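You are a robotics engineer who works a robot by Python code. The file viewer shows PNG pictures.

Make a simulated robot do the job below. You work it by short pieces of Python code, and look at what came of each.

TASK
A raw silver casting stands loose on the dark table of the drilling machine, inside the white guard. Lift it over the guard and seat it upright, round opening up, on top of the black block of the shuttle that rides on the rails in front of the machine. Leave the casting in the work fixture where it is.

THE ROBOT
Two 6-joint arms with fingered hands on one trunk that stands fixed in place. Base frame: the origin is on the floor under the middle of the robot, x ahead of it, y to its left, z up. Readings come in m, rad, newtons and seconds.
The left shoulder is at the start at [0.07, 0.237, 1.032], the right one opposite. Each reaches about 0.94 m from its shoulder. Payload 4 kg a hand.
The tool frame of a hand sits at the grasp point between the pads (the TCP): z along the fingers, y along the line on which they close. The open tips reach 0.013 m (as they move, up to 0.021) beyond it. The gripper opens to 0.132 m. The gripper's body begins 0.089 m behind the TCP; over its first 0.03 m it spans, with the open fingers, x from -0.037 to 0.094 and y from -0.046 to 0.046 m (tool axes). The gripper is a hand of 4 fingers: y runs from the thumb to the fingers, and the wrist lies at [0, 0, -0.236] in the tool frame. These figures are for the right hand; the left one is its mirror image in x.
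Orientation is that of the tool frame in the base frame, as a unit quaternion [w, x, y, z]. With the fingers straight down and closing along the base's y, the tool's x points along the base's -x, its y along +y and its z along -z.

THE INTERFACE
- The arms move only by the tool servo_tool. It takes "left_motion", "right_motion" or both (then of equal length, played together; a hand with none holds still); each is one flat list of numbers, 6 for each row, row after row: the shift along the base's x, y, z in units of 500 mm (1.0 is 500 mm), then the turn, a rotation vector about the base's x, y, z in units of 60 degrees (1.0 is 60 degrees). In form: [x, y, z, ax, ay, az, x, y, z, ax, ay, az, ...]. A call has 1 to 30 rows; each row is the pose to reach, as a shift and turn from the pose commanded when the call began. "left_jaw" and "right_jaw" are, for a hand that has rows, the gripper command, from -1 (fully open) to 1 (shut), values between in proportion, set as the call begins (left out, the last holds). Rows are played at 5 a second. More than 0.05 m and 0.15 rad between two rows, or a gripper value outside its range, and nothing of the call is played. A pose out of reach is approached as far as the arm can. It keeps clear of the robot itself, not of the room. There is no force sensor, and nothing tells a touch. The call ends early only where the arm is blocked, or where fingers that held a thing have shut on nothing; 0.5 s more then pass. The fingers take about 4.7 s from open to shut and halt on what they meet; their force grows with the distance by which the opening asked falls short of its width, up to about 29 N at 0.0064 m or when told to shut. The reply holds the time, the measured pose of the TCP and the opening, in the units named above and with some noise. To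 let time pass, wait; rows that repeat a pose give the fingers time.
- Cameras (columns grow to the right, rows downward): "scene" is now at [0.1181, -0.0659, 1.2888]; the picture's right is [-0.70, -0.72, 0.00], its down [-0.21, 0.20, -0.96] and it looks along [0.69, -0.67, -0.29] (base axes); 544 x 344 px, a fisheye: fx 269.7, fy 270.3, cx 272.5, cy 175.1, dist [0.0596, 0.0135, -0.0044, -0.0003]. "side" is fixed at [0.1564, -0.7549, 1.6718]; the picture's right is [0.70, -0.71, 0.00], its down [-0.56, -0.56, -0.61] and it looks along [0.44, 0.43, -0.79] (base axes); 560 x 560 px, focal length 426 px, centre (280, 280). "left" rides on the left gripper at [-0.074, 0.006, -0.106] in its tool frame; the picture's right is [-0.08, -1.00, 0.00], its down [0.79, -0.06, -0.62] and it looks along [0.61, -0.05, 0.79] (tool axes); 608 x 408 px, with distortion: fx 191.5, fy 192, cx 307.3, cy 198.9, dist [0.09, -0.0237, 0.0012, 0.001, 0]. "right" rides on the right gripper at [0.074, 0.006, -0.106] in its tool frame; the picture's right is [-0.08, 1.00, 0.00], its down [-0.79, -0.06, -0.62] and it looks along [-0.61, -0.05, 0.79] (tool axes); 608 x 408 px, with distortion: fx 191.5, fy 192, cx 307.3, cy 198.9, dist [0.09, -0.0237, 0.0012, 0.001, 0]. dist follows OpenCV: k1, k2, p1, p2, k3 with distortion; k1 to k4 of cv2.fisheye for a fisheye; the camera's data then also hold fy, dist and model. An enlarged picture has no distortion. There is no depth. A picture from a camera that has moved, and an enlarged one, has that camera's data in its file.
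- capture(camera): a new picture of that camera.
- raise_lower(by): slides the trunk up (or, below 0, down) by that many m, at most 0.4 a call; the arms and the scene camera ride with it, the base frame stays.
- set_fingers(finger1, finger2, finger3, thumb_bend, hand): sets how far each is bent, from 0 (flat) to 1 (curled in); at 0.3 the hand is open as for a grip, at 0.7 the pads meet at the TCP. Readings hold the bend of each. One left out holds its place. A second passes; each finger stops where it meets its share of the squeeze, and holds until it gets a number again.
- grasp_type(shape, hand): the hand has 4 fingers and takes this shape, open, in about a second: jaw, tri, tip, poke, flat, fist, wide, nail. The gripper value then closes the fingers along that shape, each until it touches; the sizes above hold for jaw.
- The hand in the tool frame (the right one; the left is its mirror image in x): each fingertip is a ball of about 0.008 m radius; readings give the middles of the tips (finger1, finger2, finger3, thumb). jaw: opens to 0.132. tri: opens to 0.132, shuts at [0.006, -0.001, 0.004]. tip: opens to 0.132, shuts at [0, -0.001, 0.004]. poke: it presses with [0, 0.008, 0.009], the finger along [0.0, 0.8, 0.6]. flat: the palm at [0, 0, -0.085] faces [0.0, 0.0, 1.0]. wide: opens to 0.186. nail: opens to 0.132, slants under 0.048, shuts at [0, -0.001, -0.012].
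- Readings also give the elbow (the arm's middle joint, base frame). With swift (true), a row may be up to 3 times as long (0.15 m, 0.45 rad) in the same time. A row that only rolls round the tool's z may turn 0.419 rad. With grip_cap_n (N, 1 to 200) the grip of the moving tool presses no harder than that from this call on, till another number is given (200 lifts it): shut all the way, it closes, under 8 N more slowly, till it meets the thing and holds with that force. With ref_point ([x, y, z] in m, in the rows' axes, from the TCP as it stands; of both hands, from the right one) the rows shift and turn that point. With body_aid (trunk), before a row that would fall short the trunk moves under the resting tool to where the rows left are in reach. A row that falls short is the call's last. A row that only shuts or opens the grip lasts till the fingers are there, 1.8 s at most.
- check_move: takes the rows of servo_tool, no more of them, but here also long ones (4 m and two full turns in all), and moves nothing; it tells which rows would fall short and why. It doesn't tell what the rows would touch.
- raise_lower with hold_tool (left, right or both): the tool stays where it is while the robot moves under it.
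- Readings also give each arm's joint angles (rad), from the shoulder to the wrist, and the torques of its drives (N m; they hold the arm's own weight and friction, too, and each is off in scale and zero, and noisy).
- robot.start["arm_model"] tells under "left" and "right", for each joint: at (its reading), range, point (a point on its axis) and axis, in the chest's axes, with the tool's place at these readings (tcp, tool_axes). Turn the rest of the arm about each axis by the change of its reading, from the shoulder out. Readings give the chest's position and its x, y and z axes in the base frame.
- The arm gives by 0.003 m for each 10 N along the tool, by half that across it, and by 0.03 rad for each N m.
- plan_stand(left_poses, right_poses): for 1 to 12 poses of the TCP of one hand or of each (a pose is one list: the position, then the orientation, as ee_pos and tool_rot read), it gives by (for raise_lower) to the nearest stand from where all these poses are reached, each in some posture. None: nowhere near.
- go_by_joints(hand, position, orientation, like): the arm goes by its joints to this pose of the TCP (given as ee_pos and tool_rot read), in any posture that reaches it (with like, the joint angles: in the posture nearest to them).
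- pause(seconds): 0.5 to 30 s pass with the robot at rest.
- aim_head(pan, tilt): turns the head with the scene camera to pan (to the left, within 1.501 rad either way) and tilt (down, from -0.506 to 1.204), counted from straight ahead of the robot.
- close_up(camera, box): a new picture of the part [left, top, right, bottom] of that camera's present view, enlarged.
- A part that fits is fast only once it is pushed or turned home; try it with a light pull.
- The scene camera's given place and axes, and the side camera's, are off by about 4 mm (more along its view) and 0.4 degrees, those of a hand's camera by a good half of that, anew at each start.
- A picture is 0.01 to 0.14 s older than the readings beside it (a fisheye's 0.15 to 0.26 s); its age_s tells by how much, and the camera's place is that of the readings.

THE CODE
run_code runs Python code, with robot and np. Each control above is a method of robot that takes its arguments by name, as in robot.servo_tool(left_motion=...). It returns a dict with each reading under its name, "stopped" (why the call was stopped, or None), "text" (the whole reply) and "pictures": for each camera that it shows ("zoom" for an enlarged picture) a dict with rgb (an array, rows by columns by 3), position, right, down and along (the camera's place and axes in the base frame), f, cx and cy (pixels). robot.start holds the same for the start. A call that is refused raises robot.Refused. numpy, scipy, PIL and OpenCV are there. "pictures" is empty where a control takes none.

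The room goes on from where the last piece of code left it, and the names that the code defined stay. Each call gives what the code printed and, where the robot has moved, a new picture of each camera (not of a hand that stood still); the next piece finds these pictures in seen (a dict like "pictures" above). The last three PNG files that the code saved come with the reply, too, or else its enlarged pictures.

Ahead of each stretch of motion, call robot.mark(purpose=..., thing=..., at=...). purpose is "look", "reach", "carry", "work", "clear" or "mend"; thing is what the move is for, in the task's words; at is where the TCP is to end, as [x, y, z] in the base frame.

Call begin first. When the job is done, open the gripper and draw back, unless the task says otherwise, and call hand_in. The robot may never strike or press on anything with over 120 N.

Request:
begin()

```text
The code runs in /workdir/runs/start0.
t: 0.0
left_ee_pos: [0.4353, 0.3706, 0.9804]
left_tool_rot: [-0.001, 0.0, 1.0, -0.001]
left_width: 0.1317
left_shape: jaw
left_bend: [0.3, 0.3, 0.3, 0.3]
left_fingertips: [[-0.0231, 0.075, 0.0054], [-0.0009, 0.0734, 0.0055], [0.0232, 0.0749, 0.0052], [0.0005, -0.0761, 0.0042]]
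left_joint angles: [-0.051, 2.56, 0.0, 2.002, -0.639, 1.164, -1.318]
left_joint torques: [7.45, 10.34, 0.34, -9.33, -0.13, 0.06, 0.06]
left_elbow: [0.1151, 0.4323, 1.3302]
right_ee_pos: [0.3127, -0.4414, 1.1274]
right_tool_rot: [0.0, 0.0, 1.0, 0.0]
right_width: 0.1323
right_shape: jaw
right_bend: [0.3, 0.3, 0.3, 0.3]
right_fingertips: [[0.0233, 0.0736, 0.0056], [0.0001, 0.0742, 0.0047], [-0.0231, 0.0733, 0.0048], [-0.0002, -0.0753, 0.0041]]
right_joint angles: [0.459, 2.32, 0.0, 1.897, -0.74, 1.798, 1.813]
right_joint torques: [1.11, 15.48, 0.1, -7.7, 0.15, 0.14, 0.09]
right_elbow: [-0.0104, -0.4957, 1.2614]
trunk travel left (down, up): [-0.514, 0.426]
chest position: [0.0014, 0.0006, 1.0314]
chest axes: [[1.0, -0.0002, -0.0002], [0.0002, 1.0, 0.0], [0.0002, 0.0, 1.0]]
head pan, tilt: [-0.771, 0.297]
at 0 s; pictures: scene, right, left, side
```

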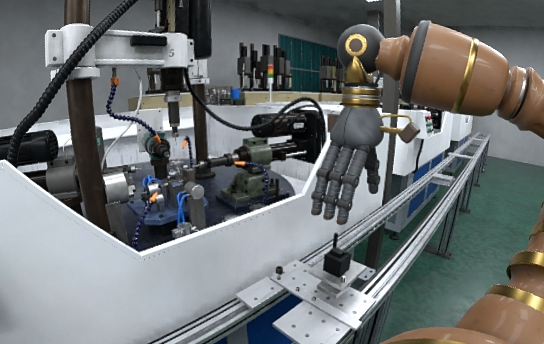

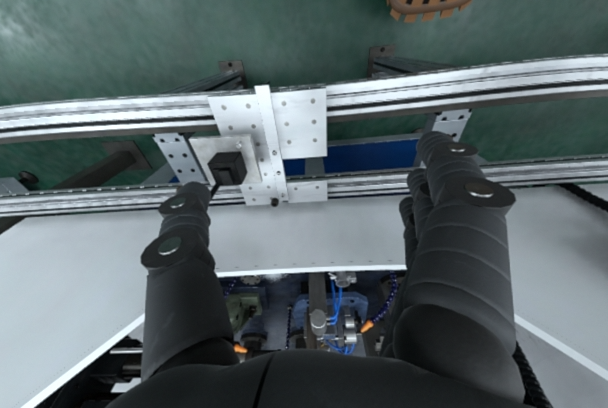

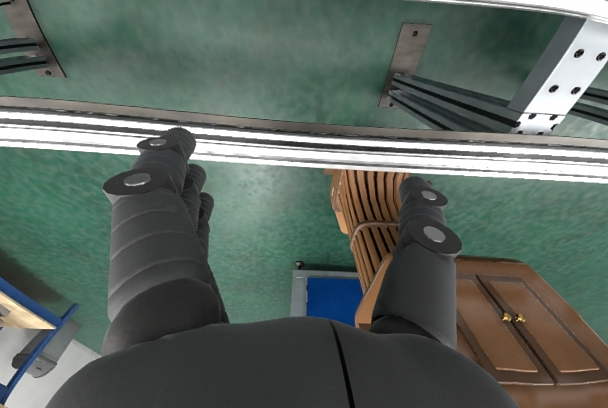

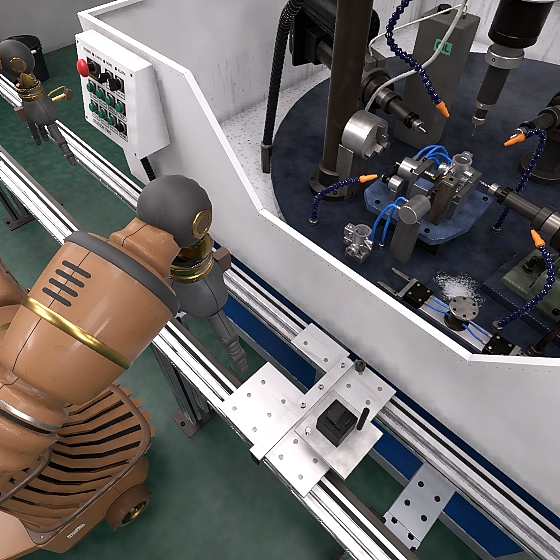

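```python
from PIL import Image
import json
print(robot.start.keys())
print(robot.start['arm_model'])
for k,v in robot.start['pictures'].items():
    print(k,{a:b for a,b in v.items() if a!='rgb'})
a=robot.close_up(camera='side',box=[310,190,410,290]); 
Z1=a['pictures']['zoom']; print({a:b for a,b in Z1.items() if a!='rgb'}, Z1['rgb'].shape)
Image.fromarray(Z1['rgb']).save('a.png')
a=robot.close_up(camera='side',box=[285,365,385,465]); Z2=a['pictures']['zoom']
Image.fromarray(Z2['rgb']).save('b.png')
a=robot.close_up(camera='side',box=[280,100,560,380]); Z3=a['pictures']['zoom']
Image.fromarray(Z3['rgb']).save('c.png')
```

```text
dict_keys(['stopped', 'text', 't', 'left_ee_pos', 'left_tool_rot', 'left_width', 'left_shape', 'left_bend', 'left_fingertips', 'left_joint angles', 'left_joint torques', 'left_elbow', 'right_ee_pos', 'right_tool_rot', 'right_width', 'right_shape', 'right_bend', 'right_fingertips', 'right_joint angles', 'right_joint torques', 'right_elbow', 'trunk travel left (down, up)', 'chest position', 'chest axes', 'head pan, tilt', 'pictures', 'arm_model'])
{'left': {'at': [-0.05027, 2.55987, 0.0, 2.00242, -0.63879, 1.16379, -1.31842], 'range': [[-1.15192, 2.96706], [-0.40143, 2.56563], [0.0, 0.0], [0.03491, 2.51327], [-2.86234, 2.86234], [-2.00713, 2.00713], [-3.00197, 3.00197]], 'point': [[0.0698, 0.1638, 0.0003], [0.0698, 0.2367, 0.0003], [0.0743, 0.2958, 0.09], [0.116, 0.4336, 0.2978], [0.2275, 0.4241, 0.2777], [0.4341, 0.3707, 0.1861], [0.4342, 0.3706, 0.1311]], 'axis': [[0.0, -1.0, 0.0], [0.9987, 0.0, -0.05], [0.0, 0.0, 0.0], [-0.0275, 0.8356, -0.5487], [-0.8897, 0.2298, 0.3945], [0.2497, 0.9683, -0.0011], [-0.0011, 0.0014, 1.0]], 'slides': [False, False, False, False, False, False, False], 'tcp': [0.4344, 0.3704, -0.0503], 'tool_axes': [[-1.0, 0.0001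, -0.0011], [0.0001, 1.0, -0.0014], [0.0011, -0.0014, -1.0]]}, 'right': {'at': [0.4592, 2.31884, 0.0, 1.8963, -0.74002, 1.79769, 1.81392], 'range': [[-1.15192, 2.96706], [-0.40143, 2.56563], [0.0, 0.0], [0.03491, 2.51327], [-2.86234, 2.86234], [-2.00713, 2.00713], [-3.00197, 3.00197]], 'point': [[0.0698, -0.1638, 0.0003], [0.0698, -0.2367, 0.0003], [0.0373, -0.3155, 0.0658], [-0.0103, -0.4994, 0.2326], [0.0931, -0.4955, 0.2797], [0.3128, -0.4411, 0.332], [0.3128, -0.4411, 0.277]], 'axis': [[0.0, -1.0, 0.0], [-0.8963, 0.0, -0.4435], [0.0, 0.0, 0.0], [-0.3251, 0.6802, 0.657], [0.9457, 0.2344, 0.2252], [-0.2406, 0.9706, 0.0], [0.0002, 0.0, -1.0]], 'slides': [False, False, False, False, False, False, False], 'tcp': [0.3128, -0.4411, 0.0957], 'tool_axes': [[-1.0, 0.0002, -0.0002], [0.0002, 1.0, 0.0], [0.0002, 0.0, -1.0]]}}
scene {'position': array([ 0.1181, -0.0659,  1.2888]), 'right': array([-6.971e-01, -7.170e-01,  2.000e-04]), 'down': array([-0.2095,  0.2035, -0.9564]), 'along': array([ 0.6857, -0.6667, -0.2921]), 'f': 269.7, 'cx': 272.5, 'cy': 175.1, 'fy': 270.3, 'dist': array([ 0.0596,  0.0135, -0.0044, -0.0003]), 'model': 'fisheye', 'age_s': 0.211}
right {'position': array([ 0.2401, -0.4356,  1.2331]), 'right': array([ 7.81e-02,  9.97e-01, -3.00e-04]), 'down': array([ 0.7847, -0.0612,  0.6169]), 'along': array([ 0.6149, -0.0483, -0.7871]), 'f': 191.5, 'cx': 307.3, 'cy': 198.9, 'fy': 192.0, 'dist': array([ 0.09  , -0.0237,  0.0012,  0.001 ,  0.    ]), 'model': 'radial', 'age_s': 0.029}
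left {'position': array([0.5091, 0.3758, 1.0863]), 'right': array([ 7.570e-02, -9.971e-01,  9.000e-04]), 'down': array([-0.7853, -0.0591,  0.6163]), 'along': array([-0.6145, -0.0474, -0.7875]), 'f': 191.5, 'cx': 307.3, 'cy': 198.9, 'fy': 192.0, 'dist': array([ 0.09  , -0.0237,  0.0012,  0.001 ,  0.    ]), 'model': 'radial', 'age_s': 0.022}
side {'position': array([ 0.1564, -0.7549,  1.6718]), 'right': array([ 0.7048, -0.7094,  0.    ]), 'down': array([-0.5595, -0.5558, -0.6149]), 'along': array([ 0.4362,  0.4334, -0.7886]), 'f': 426.2, 'cx': 280.0, 'cy': 280.0, 'age_s': 0.06}
{'position': array([ 0.1564, -0.7549,  1.6718]), 'right': array([ 0.7048, -0.7094,  0.    ]), 'down': array([-0.5595, -0.5558, -0.6149]), 'along': array([ 0.4362,  0.4334, -0.7886]), 'f': 2386.5, 'cx': -168.0, 'cy': 504.0, 'age_s': 0.06} (560, 560, 3)
at 0 s; pictures: a.png, b.png, c.png
```

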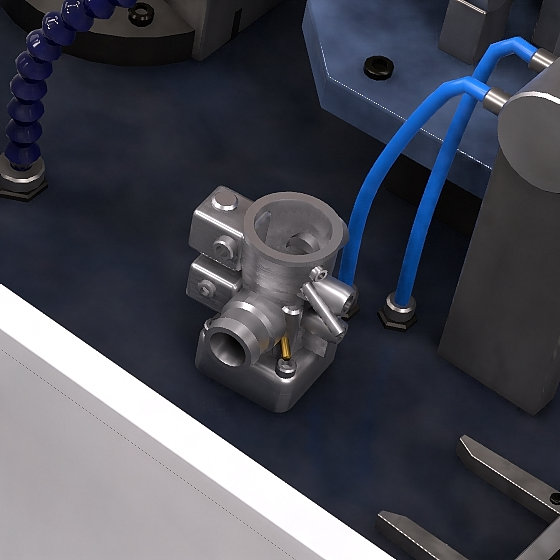

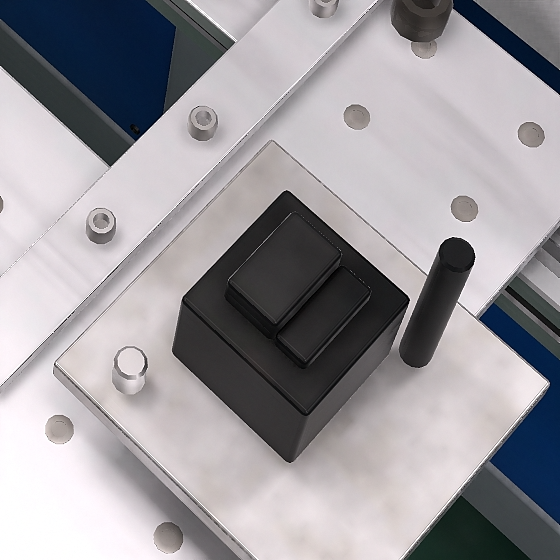

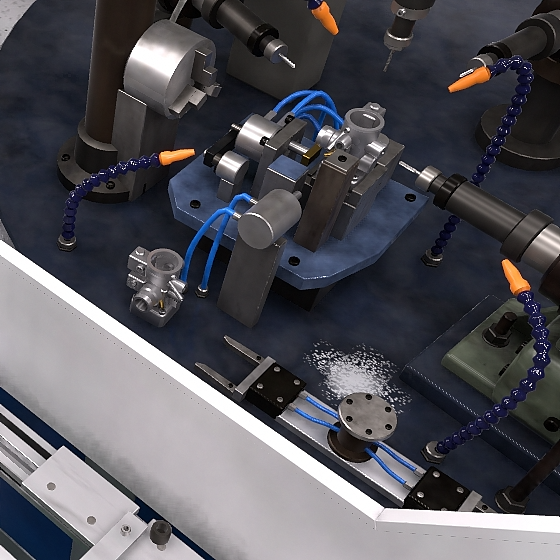

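```python
def zoom(cam,box,name):
    a=robot.close_up(camera=cam,box=box); Z=a['pictures']['zoom']
    Image.fromarray(Z['rgb']).save(name); return Z
S1=zoom('scene',[300,222,380,302],'a.png')
S2=zoom('scene',[110,150,230,270],'b.png')
R1=zoom('right',[190,130,270,210],'c.png')
for Z in (S1,S2,R1): print({a:b for a,b in Z.items() if a!='rgb'}, Z['rgb'].shape)
```

```text
{'position': array([ 0.1181, -0.0659,  1.2888]), 'right': array([-6.971e-01, -7.170e-01,  2.000e-04]), 'down': array([-0.2095,  0.2035, -0.9564]), 'along': array([ 0.6857, -0.6667, -0.2921]), 'f': 1561.1, 'cx': -155.9, 'cy': -274.0, 'age_s': 0.211} (544, 544, 3)
{'position': array([ 0.1181, -0.0659,  1.2888]), 'right': array([-6.971e-01, -7.170e-01,  2.000e-04]), 'down': array([-0.2095,  0.2035, -0.9564]), 'along': array([ 0.6857, -0.6667, -0.2921]), 'f': 1015.6, 'cx': 705.3, 'cy': 118.6, 'age_s': 0.211} (544, 544, 3)
{'position': array([ 0.2401, -0.4356,  1.2331]), 'right': array([ 7.81e-02,  9.97e-01, -3.00e-04]), 'down': array([ 0.7847, -0.0612,  0.6169]), 'along': array([ 0.6149, -0.0483, -0.7871]), 'f': 993.6, 'cx': 695.7, 'cy': 352.2, 'age_s': 0.029} (410, 608, 3)
at 0 s; pictures: a.png, b.png, c.png
```

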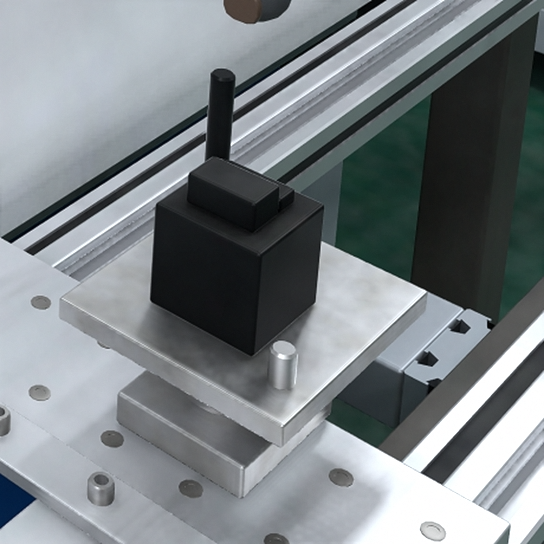

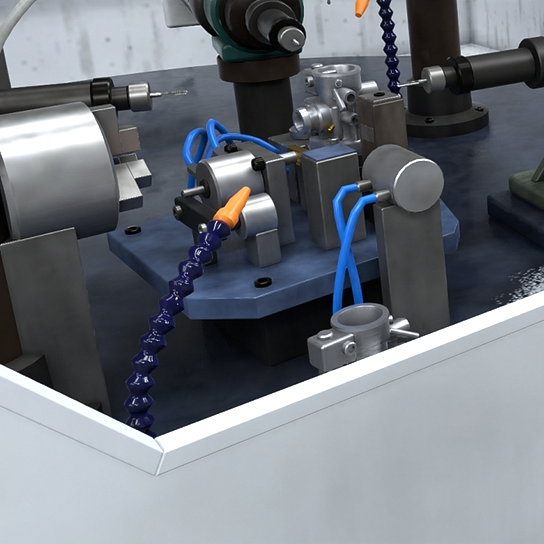

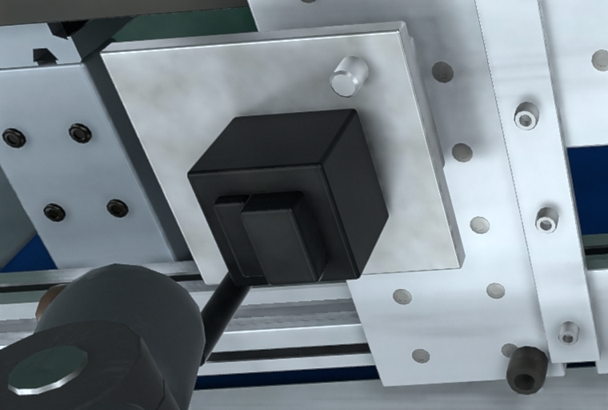

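```python
def ray(Z,u,v):
    d=Z['along']+Z['right']*(u-Z['cx'])/Z['f']+Z['down']*(v-Z['cy'])/Z.get('fy',Z['f'])
    return np.array(Z['position']),d/np.linalg.norm(d)
def tri(*obs):
    A=np.zeros((3,3));b=np.zeros(3);rs=[ray(*o) for o in obs]
    for p,d in rs:
        M=np.eye(3)-np.outer(d,d);A+=M;b+=M@p
    X=np.linalg.solve(A,b)
    return X.round(4),[round(float(np.linalg.norm(np.cross(X-p,d))),4) for p,d in rs]
def onz(Z,u,v,z):
    p,d=ray(Z,u,v);return (p+d*(z-p[2])/d[2]).round(4)
def proj(Z,X):
    d=np.array(X)-Z['position'];w=d@Z['along']
    return np.array([Z['cx']+Z['f']*(d@Z['right'])/w,Z['cy']+Z.get('fy',Z['f'])*(d@Z['down'])/w])
print('blk -x+y',tri((Z2,182,298),(S1,260,254),(R1,322,165)))
print('blk +x+y',tri((Z2,287,190),(S1,156,203),(R1,358,278)))
print('blk -x-y',tri((Z2,305,415),(S1,323,205),(R1,189,174)))
print('blk bottom -x+y',tri((Z2,173,353),(S1,252,355),(R1,358,109)))
print('pad -x+y',tri((Z2,228,280),(S1,253,205),(R1,293,207)))
print('pad +x+y',tri((Z2,293,211),(S1,189,173),(R1,314,283)))
print('pad -x-y',tri((Z2,274,322),(S1,279,187),(R1,241,212)))
print('pin top',tri((Z2,456,254),(S1,223,75)))
print('silver pin top',tri((Z2,130,361),(S1,284,349),(R1,345,82)))
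print('rim',tri((Z1,294,229),(S2,360,316)))
S3=zoom('scene',[166,210,206,250],'a.png')
Z4=zoom('side',[335,215,385,265],'b.png')
R2=zoom('right',[300,255,380,335],'c.png')
```

```text
blk -x+y (array([ 0.4123, -0.6006,  0.872 ]), [0.0005, 0.0032, 0.0027])
blk +x+y (array([ 0.4668, -0.6013,  0.8716]), [0.0006, 0.0033, 0.0028])
blk -x-y (array([ 0.4124, -0.6554,  0.8709]), [0.0003, 0.0029, 0.0027])
blk bottom -x+y (array([ 0.4122, -0.601 ,  0.819 ]), [0.0005, 0.0033, 0.003])
pad -x+y (array([ 0.4227, -0.6105,  0.8869]), [0.0007, 0.0028, 0.0021])
pad +x+y (array([ 0.4563, -0.6113,  0.8885]), [0.0007, 0.0035, 0.0034])
pad -x-y (array([ 0.4224, -0.631 ,  0.8874]), [0.001, 0.0034, 0.0026])
pin top (array([ 0.4725, -0.6623,  0.9099]), [0.0021, 0.0021])
silver pin top (array([ 0.394 , -0.5957,  0.8357]), [0.001, 0.0028, 0.0018])
rim (array([ 0.8317, -0.3736,  0.9059]), [0.0038, 0.0038])
at 0 s; pictures: a.png, b.png, c.png
```

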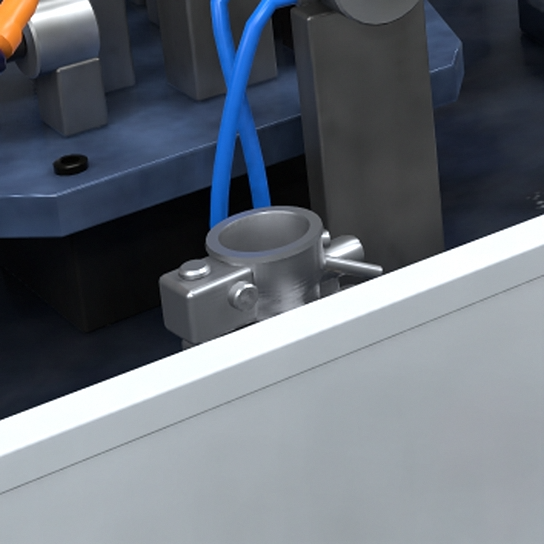

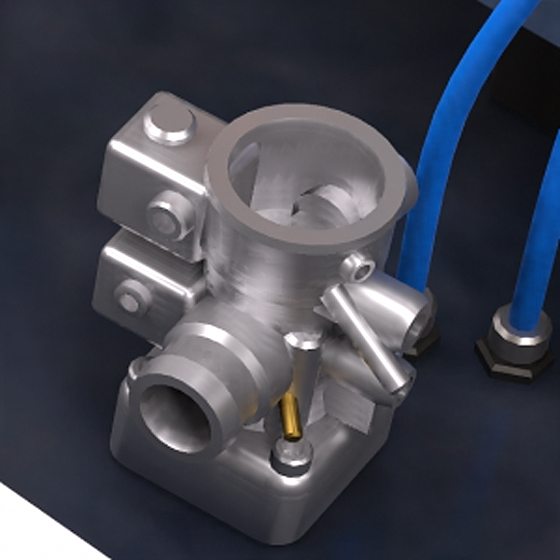

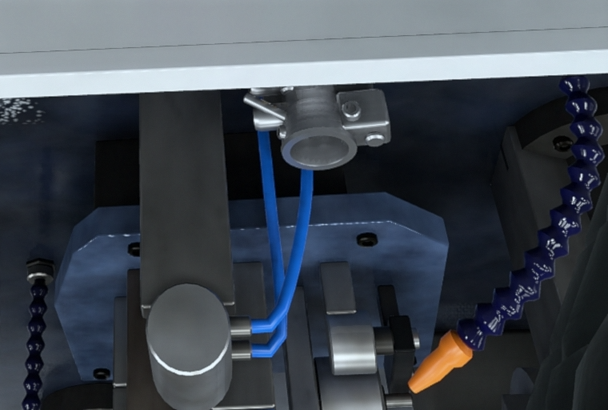

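```python
print('rim',tri((Z4,306,176),(S3,265,233),(R2,319,150)))
print('rim side+right',tri((Z4,306,176),(R2,319,150)))
print('rim side+scene',tri((Z4,306,176),(S3,265,233)))
print('boss top',tri((Z4,170,120),(S3,194,267),(R2,376,140)))
print('boss side',tri((Z4,166,219),(S3,247,297),(R2,351,109)))
print('post cyl face',tri((Z3,255,230),(S2,420,185),(R2,188,326)))
print('nozzle tip',tri((Z3,195,153),(S2,247,189),(R2,413,387)))
side=robot.start['pictures']['side']
G1=zoom('side',[150,50,350,250],'a.png')
G2=zoom('scene',[0,0,272,344],'b.png')
G3=zoom('scene',[160,80,380,300],'c.png')
```

```text
rim (array([ 0.8302, -0.3723,  0.9099]), [0.002, 0.0067, 0.005])
rim side+right (array([ 0.8309, -0.372 ,  0.9136]), [0.0017, 0.0017])
rim side+scene (array([ 0.8313, -0.3732,  0.9061]), [0.0041, 0.0041])
boss top (array([ 0.8224, -0.3397,  0.91  ]), [0.0021, 0.0063, 0.0046])
boss side (array([ 0.8077, -0.3527,  0.8982]), [0.0021, 0.0065, 0.0046])
post cyl face (array([ 0.8729, -0.4551,  0.9877]), [0.0032, 0.0072, 0.0042])
nozzle tip (array([ 0.919 , -0.3306,  1.0045]), [0.0022, 0.0068, 0.0057])
at 0 s; pictures: a.png, b.png, c.png
```

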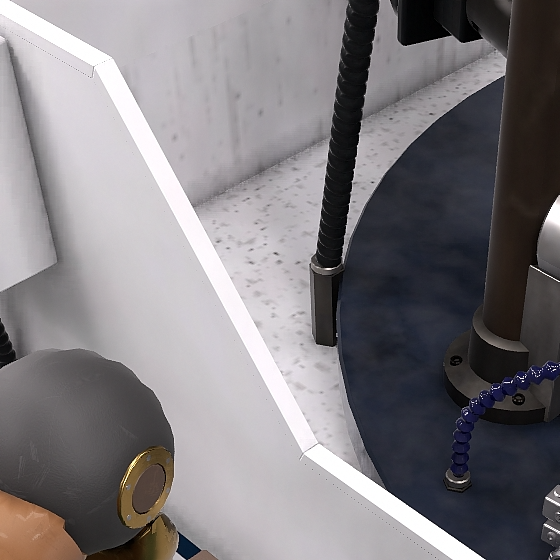

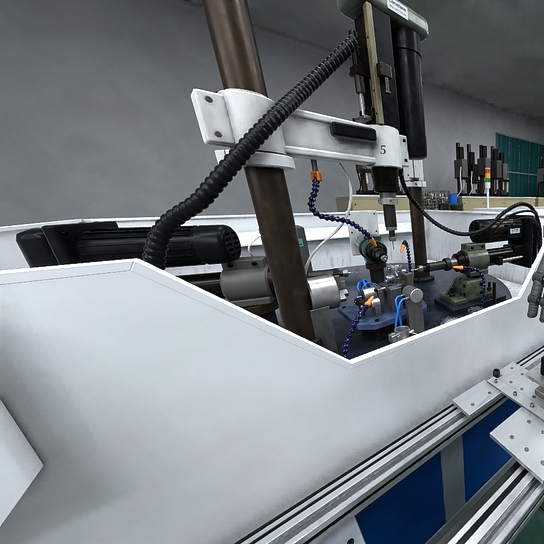

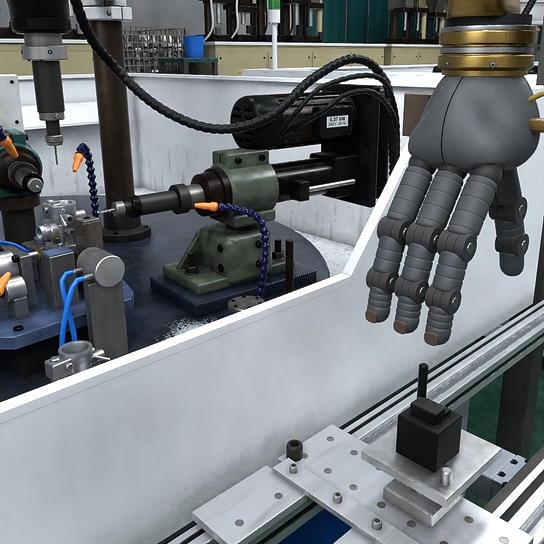

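```python
print('guard L low (front)',tri((G1,304,455),(S2,164,454)))
print('guard L low (rear)',tri((G1,317,443),(S2,157,437)))
print('guard L top',tri((G1,95,66),(G2,133,263)))
print('guard R low',tri((Z3,376,521),(G3,351,278)))
print('guard R low rear',tri((Z3,384,509),(G3,343,273)))
print('spindle tip',tri((Z3,387,70),(G3,56,165)))
print('chuck', tri((Z3,205,80),(S2,145,180)))
for z in (0.81,0.82,0.83):
    print(z,'foot', onz(Z4,110,452,z),onz(Z4,280,545,z),onz(Z4,390,432,z), 'post', onz(Z1,438,355,z),onz(Z1,535,417,z), 'hose',onz(Z1,398,318,z),onz(Z1,345,310,z))
print('post top edges',tri((S3,293,11),(R2,141,305)))
```

```text
guard L low (front) (array([ 0.6581, -0.1833,  0.9593]), [0.0026, 0.0026])
guard L low (rear) (array([ 0.6729, -0.1842,  0.9628]), [0.0035, 0.0035])
guard L top (array([0.6613, 0.0375, 1.2158]), [0.0045, 0.0045])
guard R low (array([ 0.6603, -0.7441,  0.9541]), [0.0043, 0.0043])
guard R low rear (array([ 0.6746, -0.7429,  0.9583]), [0.0035, 0.0035])
spindle tip (array([ 1.0564, -0.4713,  1.1148]), [0.0059, 0.0059])
chuck (array([ 1.0149, -0.2749,  1.0114]), [0.0204, 0.0204])
0.81 foot [ 0.8153 -0.3456  0.81  ] [ 0.821  -0.3927  0.81  ] [ 0.8677 -0.3893  0.81  ] post [ 0.9032 -0.4241  0.81  ] [ 0.9035 -0.4797  0.81  ] hose [ 0.9092 -0.396   0.81  ] [ 0.8952 -0.3744  0.81  ]
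0.82 foot [ 0.8077 -0.3504  0.82  ] [ 0.8133 -0.3969  0.82  ] [ 0.8595 -0.3936  0.82  ] post [ 0.8945 -0.4279  0.82  ] [ 0.8948 -0.4829  0.82  ] hose [ 0.9004 -0.4001  0.82  ] [ 0.8866 -0.3788  0.82  ]
0.83 foot [ 0.8    -0.3551  0.83  ] [ 0.8056 -0.4011  0.83  ] [ 0.8512 -0.3978  0.83  ] post [ 0.8859 -0.4318  0.83  ] [ 0.8862 -0.4861  0.83  ] hose [ 0.8917 -0.4043  0.83  ] [ 0.878  -0.3833  0.83  ]
post top edges (array([ 1.0348, -0.4908,  0.9107]), [0.0042, 0.0042])
at 0 s; pictures: none, as the robot has not moved
```

```python
from scipy.spatial.transform import Rotation as Rot
from scipy.optimize import least_squares
R3=zoom('right',[328,262,356,282],'a.png')
S4=zoom('scene',[174,221,198,241],'b.png')
Z5=zoom('side',[430,140,490,200],'c.png')
AM=robot.start['arm_model']['right']
def fk(q,chest=np.array([0.0014,0.0006,1.0314])):
    Rm=np.eye(3);t=np.zeros(3);pts=[]
    for i in range(7):
        a=np.array(AM['axis'][i]);p=np.array(AM['point'][i])
        pts.append(Rm@p+t+chest)
        if np.linalg.norm(a)<.5: continue
        Ri=Rot.from_rotvec(a/np.linalg.norm(a)*(q[i]-AM['at'][i])).as_matrix()
        t=Rm@(p-Ri@p)+t;Rm=Rm@Ri
    return Rm@np.array(AM['tcp'])+t+chest,Rm@np.array(AM['tool_axes']).T,pts
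idx=[0,1,3,4,5,6]
lo=np.array([AM['range'][i][0] for i in idx]);hi=np.array([AM['range'][i][1] for i in idx])
def ik(P,Rm,q0,chest=np.array([0.0014,0.0006,1.0314])):
    def full(x):
        q=np.zeros(7);q[idx]=x;return q
    def f(x):
        p,r,_=fk(full(x),chest);return np.r_[p-P,0.2*Rot.from_matrix(r@Rm.T).as_rotvec()]
    s=least_squares(f,np.clip(np.array(q0)[idx],lo+1e-4,hi-1e-4),bounds=(lo,hi))
    return full(s.x),np.linalg.norm(s.fun)
R0=np.diag([-1.,1,-1])
def ori(yaw,tilt,flip=0):
    return Rot.from_euler('z',yaw,degrees=True).as_matrix()@Rot.from_euler('y',-tilt,degrees=True).as_matrix()@Rot.from_euler('z',flip,degrees=True).as_matrix()@R0
np.set_printoptions(precision=4,suppress=True,linewidth=160)
for yaw in (5,-20,-45):
  for tilt in (18,22,26,30,35):
    q,e=ik(np.array([0.831,-0.367,0.9]),ori(yaw,tilt),AM['at'])
    print(yaw,tilt,q,round(e,4),fk(q)[2][3],fk(q)[2][5])
```

```text
5 18 [-0.7761  2.5656  0.      1.3189  0.3976  0.5243  0.6167] 0.1379 [ 0.3039 -0.4313  1.2244] [ 0.6023 -0.4942  1.0672]
5 22 [-0.7737  2.5656  0.      1.3393  0.4621  0.4815  0.5426] 0.13 [ 0.3035 -0.4313  1.2249] [ 0.6    -0.4906  1.0629]
5 26 [-0.7629  2.5656  0.      1.4838 -2.0661 -0.275   3.002 ] 0.128 [ 0.3014 -0.4313  1.2274] [ 0.5807 -0.4645  1.0311]
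5 30 [-0.7664  2.5656  0.      1.4726 -2.0602 -0.2883  3.002 ] 0.1182 [ 0.3021 -0.4313  1.2266] [ 0.5824 -0.4665  1.0321]
5 35 [-0.7713  2.5656  0.      1.458  -2.052  -0.3055  3.002 ] 0.1071 [ 0.303  -0.4313  1.2255] [ 0.5846 -0.4692  1.0332]
-20 18 [-0.7406  2.5656  0.      1.3801  0.2801  0.4266  1.096 ] 0.1507 [ 0.297  -0.4313  1.2325] [ 0.5942 -0.4833  1.0693]
-20 22 [-0.7045  2.5656  0.      1.5892 -1.7093 -0.0929  3.002 ] 0.1532 [ 0.2896 -0.4313  1.2405] [ 0.5639 -0.4449  1.035 ]
-20 26 [-0.7073  2.5656  0.      1.5789 -1.7199 -0.1012  3.002 ] 0.1456 [ 0.2902 -0.4313  1.2399] [ 0.5656 -0.4469  1.036 ]
-20 30 [-0.7102  2.5656  0.      1.5686 -1.7299 -0.1096  3.002 ] 0.1388 [ 0.2907 -0.4313  1.2393] [ 0.5673 -0.4488  1.0371]
-20 35 [-0.7138  2.5656  0.      1.5555 -1.7418 -0.1204  3.002 ] 0.1315 [ 0.2915 -0.4313  1.2385] [ 0.5694 -0.4512  1.0384]
-45 18 [-0.7163  2.5656  0.      1.4128  0.1107  0.3884  1.6468] 0.1683 [ 0.292  -0.4313  1.2379] [ 0.5894 -0.4774  1.0732]
-45 22 [-0.7038  2.5656  0.      1.4513  0.0811  0.3114  1.6393] 0.167 [ 0.2894 -0.4313  1.2407] [ 0.5841 -0.4704  1.0695]
-45 26 [-0.6935  2.5656  0.      1.4882  0.0469  0.2343  1.637 ] 0.1658 [ 0.2873 -0.4313  1.2429] [ 0.5789 -0.4637  1.0652]
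-45 30 [-0.6856  2.5656  0.      1.5233  0.0011  0.1571  1.647 ] 0.1649 [ 0.2856 -0.4313  1.2446] [ 0.5738 -0.4572  1.0604]
-45 35 [-0.6789  2.5656  0.      1.5646 -0.1413  0.0607  1.7452] 0.1639 [ 0.2842 -0.4313  1.246 ] [ 0.5674 -0.4495  1.0535]
at 0 s; pictures: a.png, b.png, c.png
```

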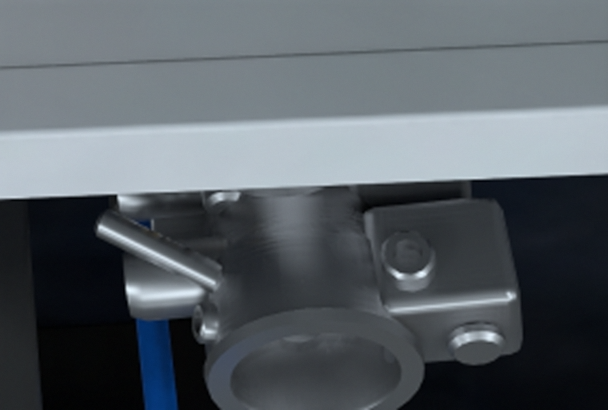

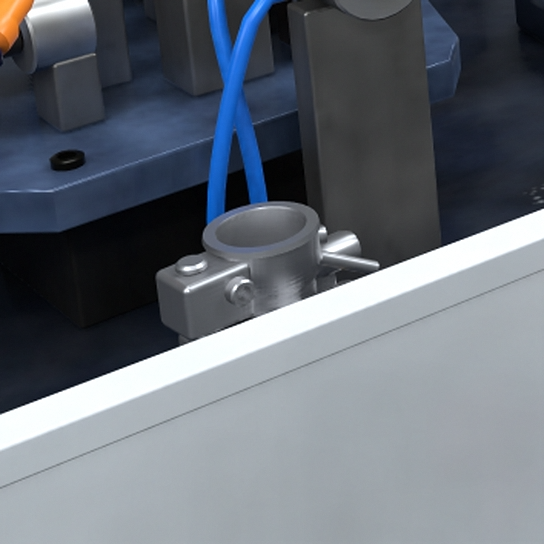

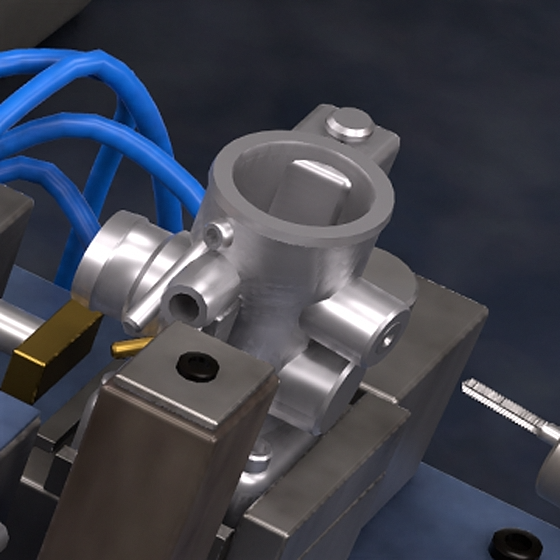

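```python
rng=np.random.default_rng(0)
def allik(P,Rm,chest=np.array([0.0014,0.0006,1.0314]),n=40):
    out=[]
    for i in range(n):
        q0=np.zeros(7);q0[idx]=rng.uniform(lo,hi)
        q,e=ik(np.array(P),Rm,q0,chest)
        if e<1e-4 and not any(np.abs(q-o).max()<.02 for o in out): out.append(q)
    return out
for name,P,Rm in [('grasp',[0.831,-0.365,0.9],ori(5,25)),('graspflip',[0.831,-0.365,0.9],ori(5,30,180)),('pre',[0.70,-0.38,1.08],ori(5,25)),('pre2',[0.79,-0.37,0.99],ori(5,25)),('above',[0.44,-0.62,1.08],ori(0,25)),('place',[0.44,-0.62,0.965],ori(0,25)),('place-90',[0.445,-0.622,0.965],ori(-90,25))]:
    print(name)
    for q in allik(P,Rm,n=25): print('  ',q,'elbow',fk(q)[2][3])
print('thin tube end',tri((Z4,405,392),(R3,100,223)),'root',tri((Z4,330,292),(R3,218,280)))
print('boss end',tri((Z4,422,322),(R3,128,285)))
print('ring',tri((Z4,360,268),(R3,197,324)))
print('rim',tri((Z4,306,176),(R3,314,372)))
print('blk top corner -x+y',tri((Z4,108,143),(R3,514,298)),'+x+y',tri((Z4,162,90),(R3,522,350)), 'bottom -x+y',tri((Z4,98,210),(R3,498,200)))
print('boss top',tri((Z4,170,120),(R3,477,347)))
```

```text
grasp
   [ 1.3489  0.2165  0.      0.6935  0.168  -1.625  -1.8143] elbow [ 0.4195 -0.3131  0.9852]
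graspflip
   [ 1.2484  0.2334  0.      0.871   0.217  -1.6173  1.3473] elbow [ 0.4118 -0.319   0.9509]
pre
pre2
   [ 1.396   0.2413  0.      0.8915  0.1814 -1.8694 -1.7963] elbow [ 0.4193 -0.3217  1.002 ]
above
   [ 0.6525  1.688   0.      1.5799 -1.4515  1.7861  1.58  ] elbow [ 0.0706 -0.592   1.0839]
   [ 0.6528  1.6876  0.      1.5797  1.6895 -1.7865 -1.5619] elbow [ 0.0706 -0.592   1.0838]
place
place-90
   [-0.0091  2.056   0.      1.764   1.6172 -1.5536  0.1967] elbow [ 0.1039 -0.5531  1.1985]
   [-0.0092  2.0562  0.      1.7643 -1.5242  1.5533 -2.9445] elbow [ 0.1039 -0.5531  1.1986]
thin tube end (array([ 0.8209, -0.4133,  0.8833]), [0.0023, 0.0023]) root (array([ 0.8204, -0.3899,  0.8979]), [0.0019, 0.0019])
boss end (array([ 0.8328, -0.4075,  0.8913]), [0.0014, 0.0014])
ring (array([ 0.8233, -0.3947,  0.9061]), [0.0012, 0.0012])
rim (array([ 0.8316, -0.3717,  0.9127]), [0.0015, 0.0015])
blk top corner -x+y (array([ 0.8107, -0.3324,  0.9101]), [0.0016, 0.0016]) +x+y (array([ 0.8345, -0.3289,  0.908 ]), [0.0019, 0.0019]) bottom -x+y (array([ 0.8124, -0.3315,  0.8874]), [0.002, 0.002])
boss top (array([ 0.8235, -0.3394,  0.9131]), [0.0016, 0.0016])
at 0 s; pictures: none, as the robot has not moved
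```

```python
C1=zoom('side',[0,10,180,190],'a.png')
C2=zoom('scene',[320,60,440,180],'b.png')
C3=zoom('scene',[195,75,245,115],'c.png')
```

```text
at 0 s; pictures: a.png, b.png, c.png
```

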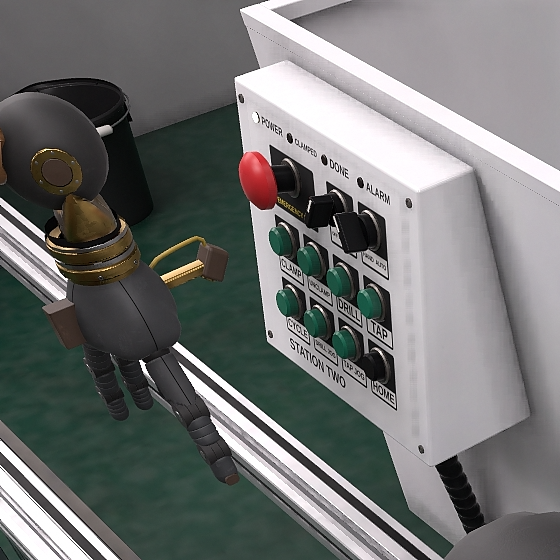

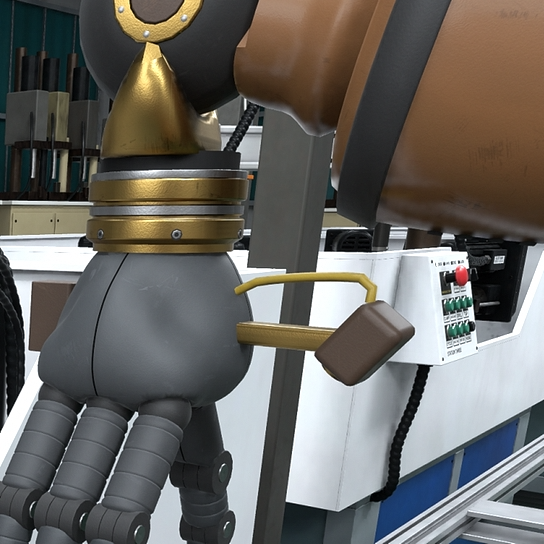

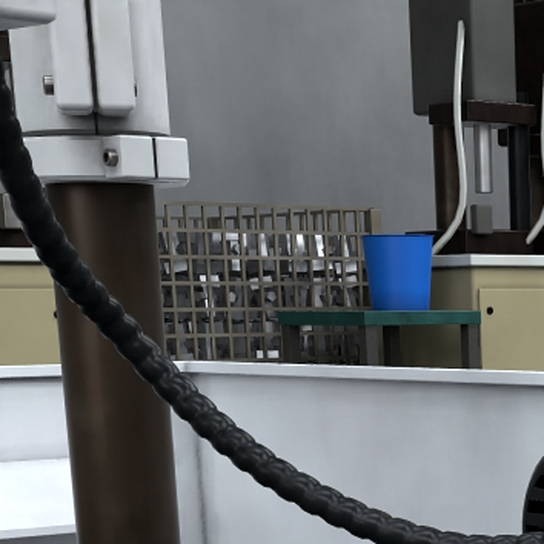

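```python
def onax(Z,u,v,ax,val):
    p,d=ray(Z,u,v);return (p+d*(val-p[ax])/d[ax]).round(4)
a1=onax(C1,471,168,0,0.659);a2=onax(C1,528,415,0,0.659);a3=onax(C1,287,61,0,0.659)
print(a1,a2,a3)
print('front',onax(C1,417,193,1,a2[1]),onax(C1,432,465,1,a2[1]),onax(C1,236,78,1,a3[1]))
xf=onax(C1,417,193,1,a2[1])[0]
b=onax(C1,290,178,0,xf-0.012);print('estop base',b,'tip',onax(C1,250,182,1,b[1]))
print('cam body',[onax(C2,u,v,1,-0.4356)-np.array([0.3127,-0.4414,1.1274]) for u,v in[(415,330),(385,303),(352,385),(316,352),(370,280)]])
print('forearm',[onax(C2,u,v,1,-0.47) for u,v in[(345,228),(540,240)]])
q0=np.array(AM['at'])
for h in (0.0,0.15,0.22):
  ch=np.array([0.0014,0.0006,1.0314+h])
  print('=== trunk +',h)
  for name,P,Rm in [('grasp',[0.831,-0.365,0.9],ori(6,26)),('lift',[0.79,-0.375,1.07],ori(6,26)),('pre',[0.70,-0.38,1.10],ori(6,26)),('mid',[0.62,-0.48,1.08],ori(-40,26)),('above-90',[0.445,-0.622,1.04],ori(-90,26)),('place-90',[0.445,-0.622,0.965],ori(-90,26))]:
    for q in allik(P,Rm,ch,n=25): print(name,q,'elbow',fk(q,ch)[2][3])
```

```text
[0.659  0.166  1.1991] [0.659  0.1677 0.9855] [0.659  0.4312 1.1992]
front [0.6119 0.1677 1.1961] [0.5599 0.1677 0.9848] [0.6125 0.4312 1.1994]
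estop base [0.5999 0.3595 1.1466] tip [0.567  0.3595 1.1545]
cam body [array([-0.0958,  0.0058,  0.123 ]), array([-0.0854,  0.0058,  0.1312]), array([-0.0791,  0.0058,  0.1025]), array([-0.0655,  0.0058,  0.1127]), array([-0.0795,  0.0058,  0.1385])]
forearm [array([ 0.2553, -0.47  ,  1.2822]), array([ 0.1939, -0.47  ,  1.2792])]
=== trunk + 0.0
grasp [ 1.3292  0.2224  0.      0.7283  0.1867 -1.6255 -1.8282] elbow [ 0.4181 -0.3151  0.9785]
lift [ 1.6212  0.2343  0.      0.6709  0.1413 -1.8579 -1.8422] elbow [ 0.4177 -0.3193  1.0806]
above-90 [ 0.0018  2.2326  0.      1.6633  1.7781 -1.5536  0.0895] elbow [ 0.102  -0.5188  1.252 ]
place-90 [-0.0119  2.0595  0.      1.775  -1.5387  1.5534 -2.9324] elbow [ 0.1044 -0.5525  1.1995]
place-90 [-0.0119  2.0593  0.      1.7747  1.6027 -1.5536  0.2088] elbow [ 0.1044 -0.5525  1.1995]
=== trunk + 0.15
grasp [ 1.0953  0.2233  0.      0.7414  0.2265 -1.4081 -1.8391] elbow [ 0.3962 -0.3154  1.0496]
lift [ 1.2208  0.2688  0.      1.0181  0.2438 -1.8079 -1.7979] elbow [ 0.4065 -0.3312  1.0927]
above-90 [-0.0612  1.8902  0.      1.8406  1.426  -1.554   0.294 ] elbow [ 0.1092 -0.5763  1.2921]
above-90 [-0.0613  1.8903  0.      1.8409 -1.7154  1.5537 -2.8472] elbow [ 0.1092 -0.5763  1.2921]
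place-90 [-0.196   1.8089  0.      1.8609  1.3074 -1.4655  0.371 ] elbow [ 0.1183 -0.5843  1.2585]
place-90 [-0.1962  1.8091  0.      1.8612 -1.834   1.4653 -2.7702] elbow [ 0.1183 -0.5843  1.2586]
place-90 [ 0.1724  1.3331  0.      1.8609  0.9308 -1.9067  0.158 ] elbow [ 0.1165 -0.5844  1.1039]
=== trunk + 0.22
grasp [ 1.0531  0.2152  0.      0.6183  0.2349 -1.2454 -1.8657] elbow [ 0.3909 -0.3126  1.1057]
lift [ 1.0834  0.2756  0.      1.0671  0.2696 -1.7201 -1.7914] elbow [ 0.3906 -0.3336  1.1179]
pre [ 0.9098  0.3889  0.      1.5157  0.4292 -1.9788 -1.668 ] elbow [ 0.3522 -0.3719  1.0729]
pre [ 0.9098  0.3886  0.      1.5158 -2.7125  1.9788  1.4738] elbow [ 0.3522 -0.3719  1.0729]
above-90 [-0.1824  1.8086  0.      1.861   1.3115 -1.4771  0.3646] elbow [ 0.1172 -0.5844  1.329 ]
above-90 [-0.1825  1.8088  0.      1.8612 -1.8299  1.4768 -2.7766] elbow [ 0.1172 -0.5844  1.3291]
above-90 [ 0.1856  1.3335  0.      1.861   0.9331 -1.9182  0.153 ] elbow [ 0.1175 -0.5844  1.1746]
place-90 [-0.45    1.8974  0.      1.8385  1.2985 -1.2285  0.4889] elbow [ 0.1493 -0.5755  1.3416]
place-90 [ 0.057   1.2447  0.      1.8385  0.8185 -1.8086  0.1694] elbow [ 0.109  -0.5756  1.1388]
place-90 [-0.4501  1.8975  0.      1.8388 -1.843   1.2284 -2.6523] elbow [ 0.1493 -0.5755  1.3417]
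place-90 [ 0.0571  1.2444  0.      1.8387 -2.3233  1.8088 -2.972 ] elbow [ 0.109  -0.5755  1.1387]
at 0 s; pictures: none, as the robot has not moved
```

```python
def quat(Rm):
    x,y,z,w=Rot.from_matrix(Rm).as_quat();return [float(w),float(x),float(y),float(z)]
def rotm(q): return Rot.from_quat([q[1],q[2],q[3],q[0]]).as_matrix()
ch=np.array([0.0014,0.0006,1.0314+0.22])
Ppre=np.array([0.77,-0.372,1.06])
q1,e=ik(Ppre,ori(6,26),[1.08,0.27,0,1.07,0.27,-1.72,-1.79],ch);print(q1,e)
for s in np.linspace(0,1,11):
    p,r,pts=fk(q0+(q1-q0)*s,ch);print(round(s,1),p,'z',r[:,2],'elbow',pts[3],'wrist',pts[5])
r=robot.plan_stand(right_poses=[[0.831,-0.365,0.9]+quat(ori(6,26)),list(Ppre)+quat(ori(6,26)),[0.62,-0.48,1.08]+quat(ori(-40,26)),[0.445,-0.622,0.965]+quat(ori(-90,26))])
print(r['text'])
d=(Ppre-np.array(robot.start['right_ee_pos']))/0.5
rv=Rot.from_matrix(ori(6,26)@R0.T).as_rotvec()/np.radians(60)
print(robot.check_move(right_motion=list(map(float,np.r_[d,rv])))['text'])
```

```text
[ 1.0035  0.2903  0.      1.1947  0.2972 -1.7649 -1.7635] 2.2928829598911713e-15
0.0 [ 0.3142 -0.4405  1.3471] z [ 0.0002  0.     -1.    ] elbow [-0.0089 -0.4988  1.484 ] wrist [ 0.3142 -0.4405  1.5834]
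0.1 [ 0.4072 -0.4044  1.3714] z [ 0.3859  0.382  -0.8397] elbow [ 0.0071 -0.5425  1.4289] wrist [ 0.3161 -0.4947  1.5699]
0.2 [ 0.4793 -0.3932  1.4449] z [ 0.6469  0.6356 -0.4214] elbow [ 0.0328 -0.5737  1.3699] wrist [ 0.3265 -0.5434  1.5445]
0.3 [ 0.5266 -0.4312  1.5309] z [0.7611 0.6422 0.0911] elbow [ 0.0675 -0.591   1.3104] wrist [ 0.3468 -0.5829  1.5094]
0.4 [ 0.5596 -0.5167  1.586 ] z [0.7705 0.3931 0.5018] elbow [ 0.1098 -0.5937  1.2536] wrist [ 0.3775 -0.6096  1.4674]
0.5 [ 0.5948 -0.6221  1.5789] z [ 0.748  -0.0079  0.6636] elbow [ 0.1574 -0.5818  1.2024] wrist [ 0.418  -0.6203  1.4221]
0.6 [ 0.6439 -0.705   1.5032] z [ 0.7504 -0.3917  0.5324] elbow [ 0.2079 -0.5557  1.1593] wrist [ 0.4665 -0.6125  1.3774]
0.7 [ 0.7046 -0.7263  1.3783] z [ 0.7811 -0.5995  0.1746] elbow [ 0.2582 -0.5165  1.1261] wrist [ 0.52   -0.5847  1.3371]
0.8 [ 0.7605 -0.6673  1.2401] z [ 0.7869 -0.5538 -0.2724] elbow [ 0.3053 -0.4658  1.104 ] wrist [ 0.5745 -0.5364  1.3045]
0.9 [ 0.7881 -0.5377  1.1258] z [ 0.6891 -0.2931 -0.6628] elbow [ 0.346  -0.4057  1.0933] wrist [ 0.6252 -0.4685  1.2824]
1.0 [ 0.77  -0.372  1.06 ] z [ 0.436   0.0458 -0.8988] elbow [ 0.3776 -0.3387  1.0936] wrist [ 0.667  -0.3828  1.2724]
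by: None
right hand would fall short: row 1 (row 1: joint 2 at its end (1 is at the shoulder); short by 0.316 m and 0.314 rad; another posture of the arm reaches the last pose; with body_aid the robot looks for a place from which the rows are in reach)
right fingertips at the last pose, as now bent (base frame): [[0.744, -0.3, 1.045], [0.765, -0.298, 1.055], [0.785, -0.296, 1.065], [0.78, -0.446, 1.056]]
at 0 s; pictures: scene, side
```

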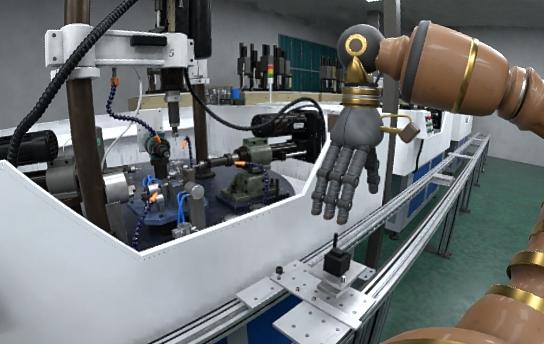

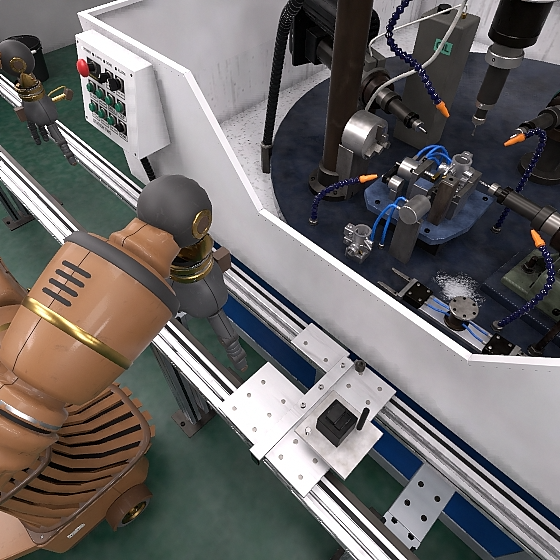

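```python
qg=np.array([1.08,0.27,0,1.07,0.27,-1.72,-1.79])
for h in (0.22,0.26,0.32,0.40):
  ch=np.array([0.0014,0.0006,1.0314+h]);print('== h',h)
  q,e=ik(np.array([0.831,-0.368,0.9]),ori(7,26),qg,ch);print('grasp',q,round(e,4))
  q=qg
  for P,yw in [([0.80,-0.375,1.07],7),([0.74,-0.41,1.08],-8),([0.68,-0.45,1.08],-24),([0.62,-0.50,1.08],-42),([0.55,-0.555,1.07],-62),([0.49,-0.60,1.05],-80),([0.445,-0.622,1.01],-90),([0.445,-0.622,0.96],-90)]:
    q,e=ik(np.array(P),ori(yw,26),q,ch);print(P,yw,q,round(e,4))
for ps in ([[0.831,-0.368,0.9]+quat(ori(7,26))],[[0.445,-0.622,0.965]+quat(ori(-90,26))],[[0.831,-0.368,0.9]+quat(ori(7,26)),[0.74,-0.41,1.08]+quat(ori(-8,26)),[0.445,-0.622,0.965]+quat(ori(-90,26))]):
    print(robot.plan_stand(right_poses=ps)['text'])
```

```text
== h 0.22
grasp [ 1.0606  0.2218  0.      0.6025  0.2479 -1.241  -1.8925] 0.0
[0.8, -0.375, 1.07] 7 [ 1.1186  0.2691  0.      0.9961  0.2648 -1.6872 -1.8207] 0.0
[0.74, -0.41, 1.08] -8 [ 0.9658  0.346   0.      1.3287  0.2493 -1.8521 -1.5478] 0.0
[0.68, -0.45, 1.08] -24 [ 0.8435  0.4486  0.      1.5511  0.2501 -1.9692 -1.276 ] 0.0
[0.62, -0.5, 1.08] -42 [ 0.7096  0.6258  0.      1.7119  0.3406 -2.0071 -0.9475] 0.0103
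[0.55, -0.555, 1.07] -62 [ 0.5243  0.9051  0.      1.831   0.5634 -2.0071 -0.5056] 0.0151
[0.49, -0.6, 1.05] -80 [ 0.3665  1.1107  0.      1.844   0.72   -2.0071 -0.1321] 0.0071
[0.445, -0.622, 1.01] -90 [ 0.118   1.3173  0.      1.8575  0.9054 -1.8599  0.1735] 0.0
[0.445, -0.622, 0.96] -90 [ 0.0522  1.2344  0.      1.8354  0.8068 -1.8042  0.1671] 0.0
== h 0.26
grasp [ 1.0789  0.2145  0.      0.4512  0.2528 -1.1106 -1.9237] 0.0
[0.8, -0.375, 1.07] 7 [ 1.0523  0.2697  0.      1.0008  0.2747 -1.6264 -1.8225] 0.0
[0.74, -0.41, 1.08] -8 [ 0.8914  0.3478  0.      1.3361  0.2589 -1.7854 -1.5399] 0.0
[0.68, -0.45, 1.08] -24 [ 0.7619  0.4514  0.      1.5579  0.2602 -1.8958 -1.2573] 0.0
[0.62, -0.5, 1.08] -42 [ 0.6566  0.5952  0.      1.6944  0.2967 -1.9844 -0.9462] 0.0
[0.55, -0.555, 1.07] -62 [ 0.49    0.8293  0.      1.7996  0.4587 -2.0071 -0.5344] 0.0035
[0.49, -0.6, 1.05] -80 [ 0.327   1.0322  0.      1.8176  0.6205 -1.9939 -0.1543] 0.0
[0.445, -0.622, 1.01] -90 [ 0.0621  1.2546  0.      1.8414  0.8298 -1.8131  0.1715] 0.0
[0.445, -0.622, 0.96] -90 [ 0.0235  1.145   0.      1.8031  0.7077 -1.7704  0.1398] 0.0
== h 0.32
grasp [ 1.1262  0.203   0.      0.1781  0.2717 -0.862  -1.9838] 0.0086
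[0.8, -0.375, 1.07] 7 [ 0.9704  0.2663  0.      0.9744  0.2838 -1.5196 -1.8323] 0.0
[0.74, -0.41, 1.08] -8 [ 0.7941  0.344   0.      1.3205  0.2638 -1.6734 -1.5357] 0.0
[0.68, -0.45, 1.08] -24 [ 0.6542  0.4454  0.      1.5434  0.2596 -1.7758 -1.2401] 0.0
[0.62, -0.5, 1.08] -42 [ 0.5397  0.5859  0.      1.6801  0.2903 -1.8595 -0.9158] 0.0
[0.55, -0.555, 1.07] -62 [ 0.3866  0.7878  0.      1.771   0.4047 -1.9049 -0.5181] 0.0
[0.49, -0.6, 1.05] -80 [ 0.2206  0.9822  0.      1.7887  0.5571 -1.8804 -0.1375] 0.0
[0.445, -0.622, 1.01] -90 [ 0.0184  1.1215  0.      1.793   0.6821 -1.7614  0.1312] 0.0
[0.445, -0.622, 0.96] -90 [ 0.0016  1.0035  0.      1.7305  0.5556 -1.7086  0.0831] 0.0
== h 0.4
grasp [ 1.0065  0.1886  0.      0.1781  0.3016 -0.678  -2.0015] 0.0341
[0.8, -0.375, 1.07] 7 [ 0.8998  0.2544  0.      0.8697  0.2891 -1.3475 -1.8605] 0.0
[0.74, -0.41, 1.08] -8 [ 0.6955  0.3274  0.      1.2484  0.2569 -1.5046 -1.5436] 0.0
[0.68, -0.45, 1.08] -24 [ 0.5423  0.4201  0.      1.4771  0.2378 -1.6013 -1.2345] 0.0
[0.62, -0.5, 1.08] -42 [ 0.4201  0.547   0.      1.6154  0.2495 -1.6836 -0.9008] 0.0
[0.55, -0.555, 1.07] -62 [ 0.2726  0.7196  0.      1.7001  0.3261 -1.7376 -0.5114] 0.0
[0.49, -0.6, 1.05] -80 [ 0.1367  0.867   0.      1.7049  0.4261 -1.7405 -0.1611] 0.0
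[0.445, -0.622, 1.01] -90 [-0.0022  0.9348  0.      1.6832  0.4835 -1.6688  0.053 ] 0.0
[0.445, -0.622, 0.96] -90 [ 0.0015  0.8269  0.      1.5877  0.3731 -1.5882  0.0053] 0.0
by: None
by: 0.0
by: None
at 0 s; pictures: scene, side
```

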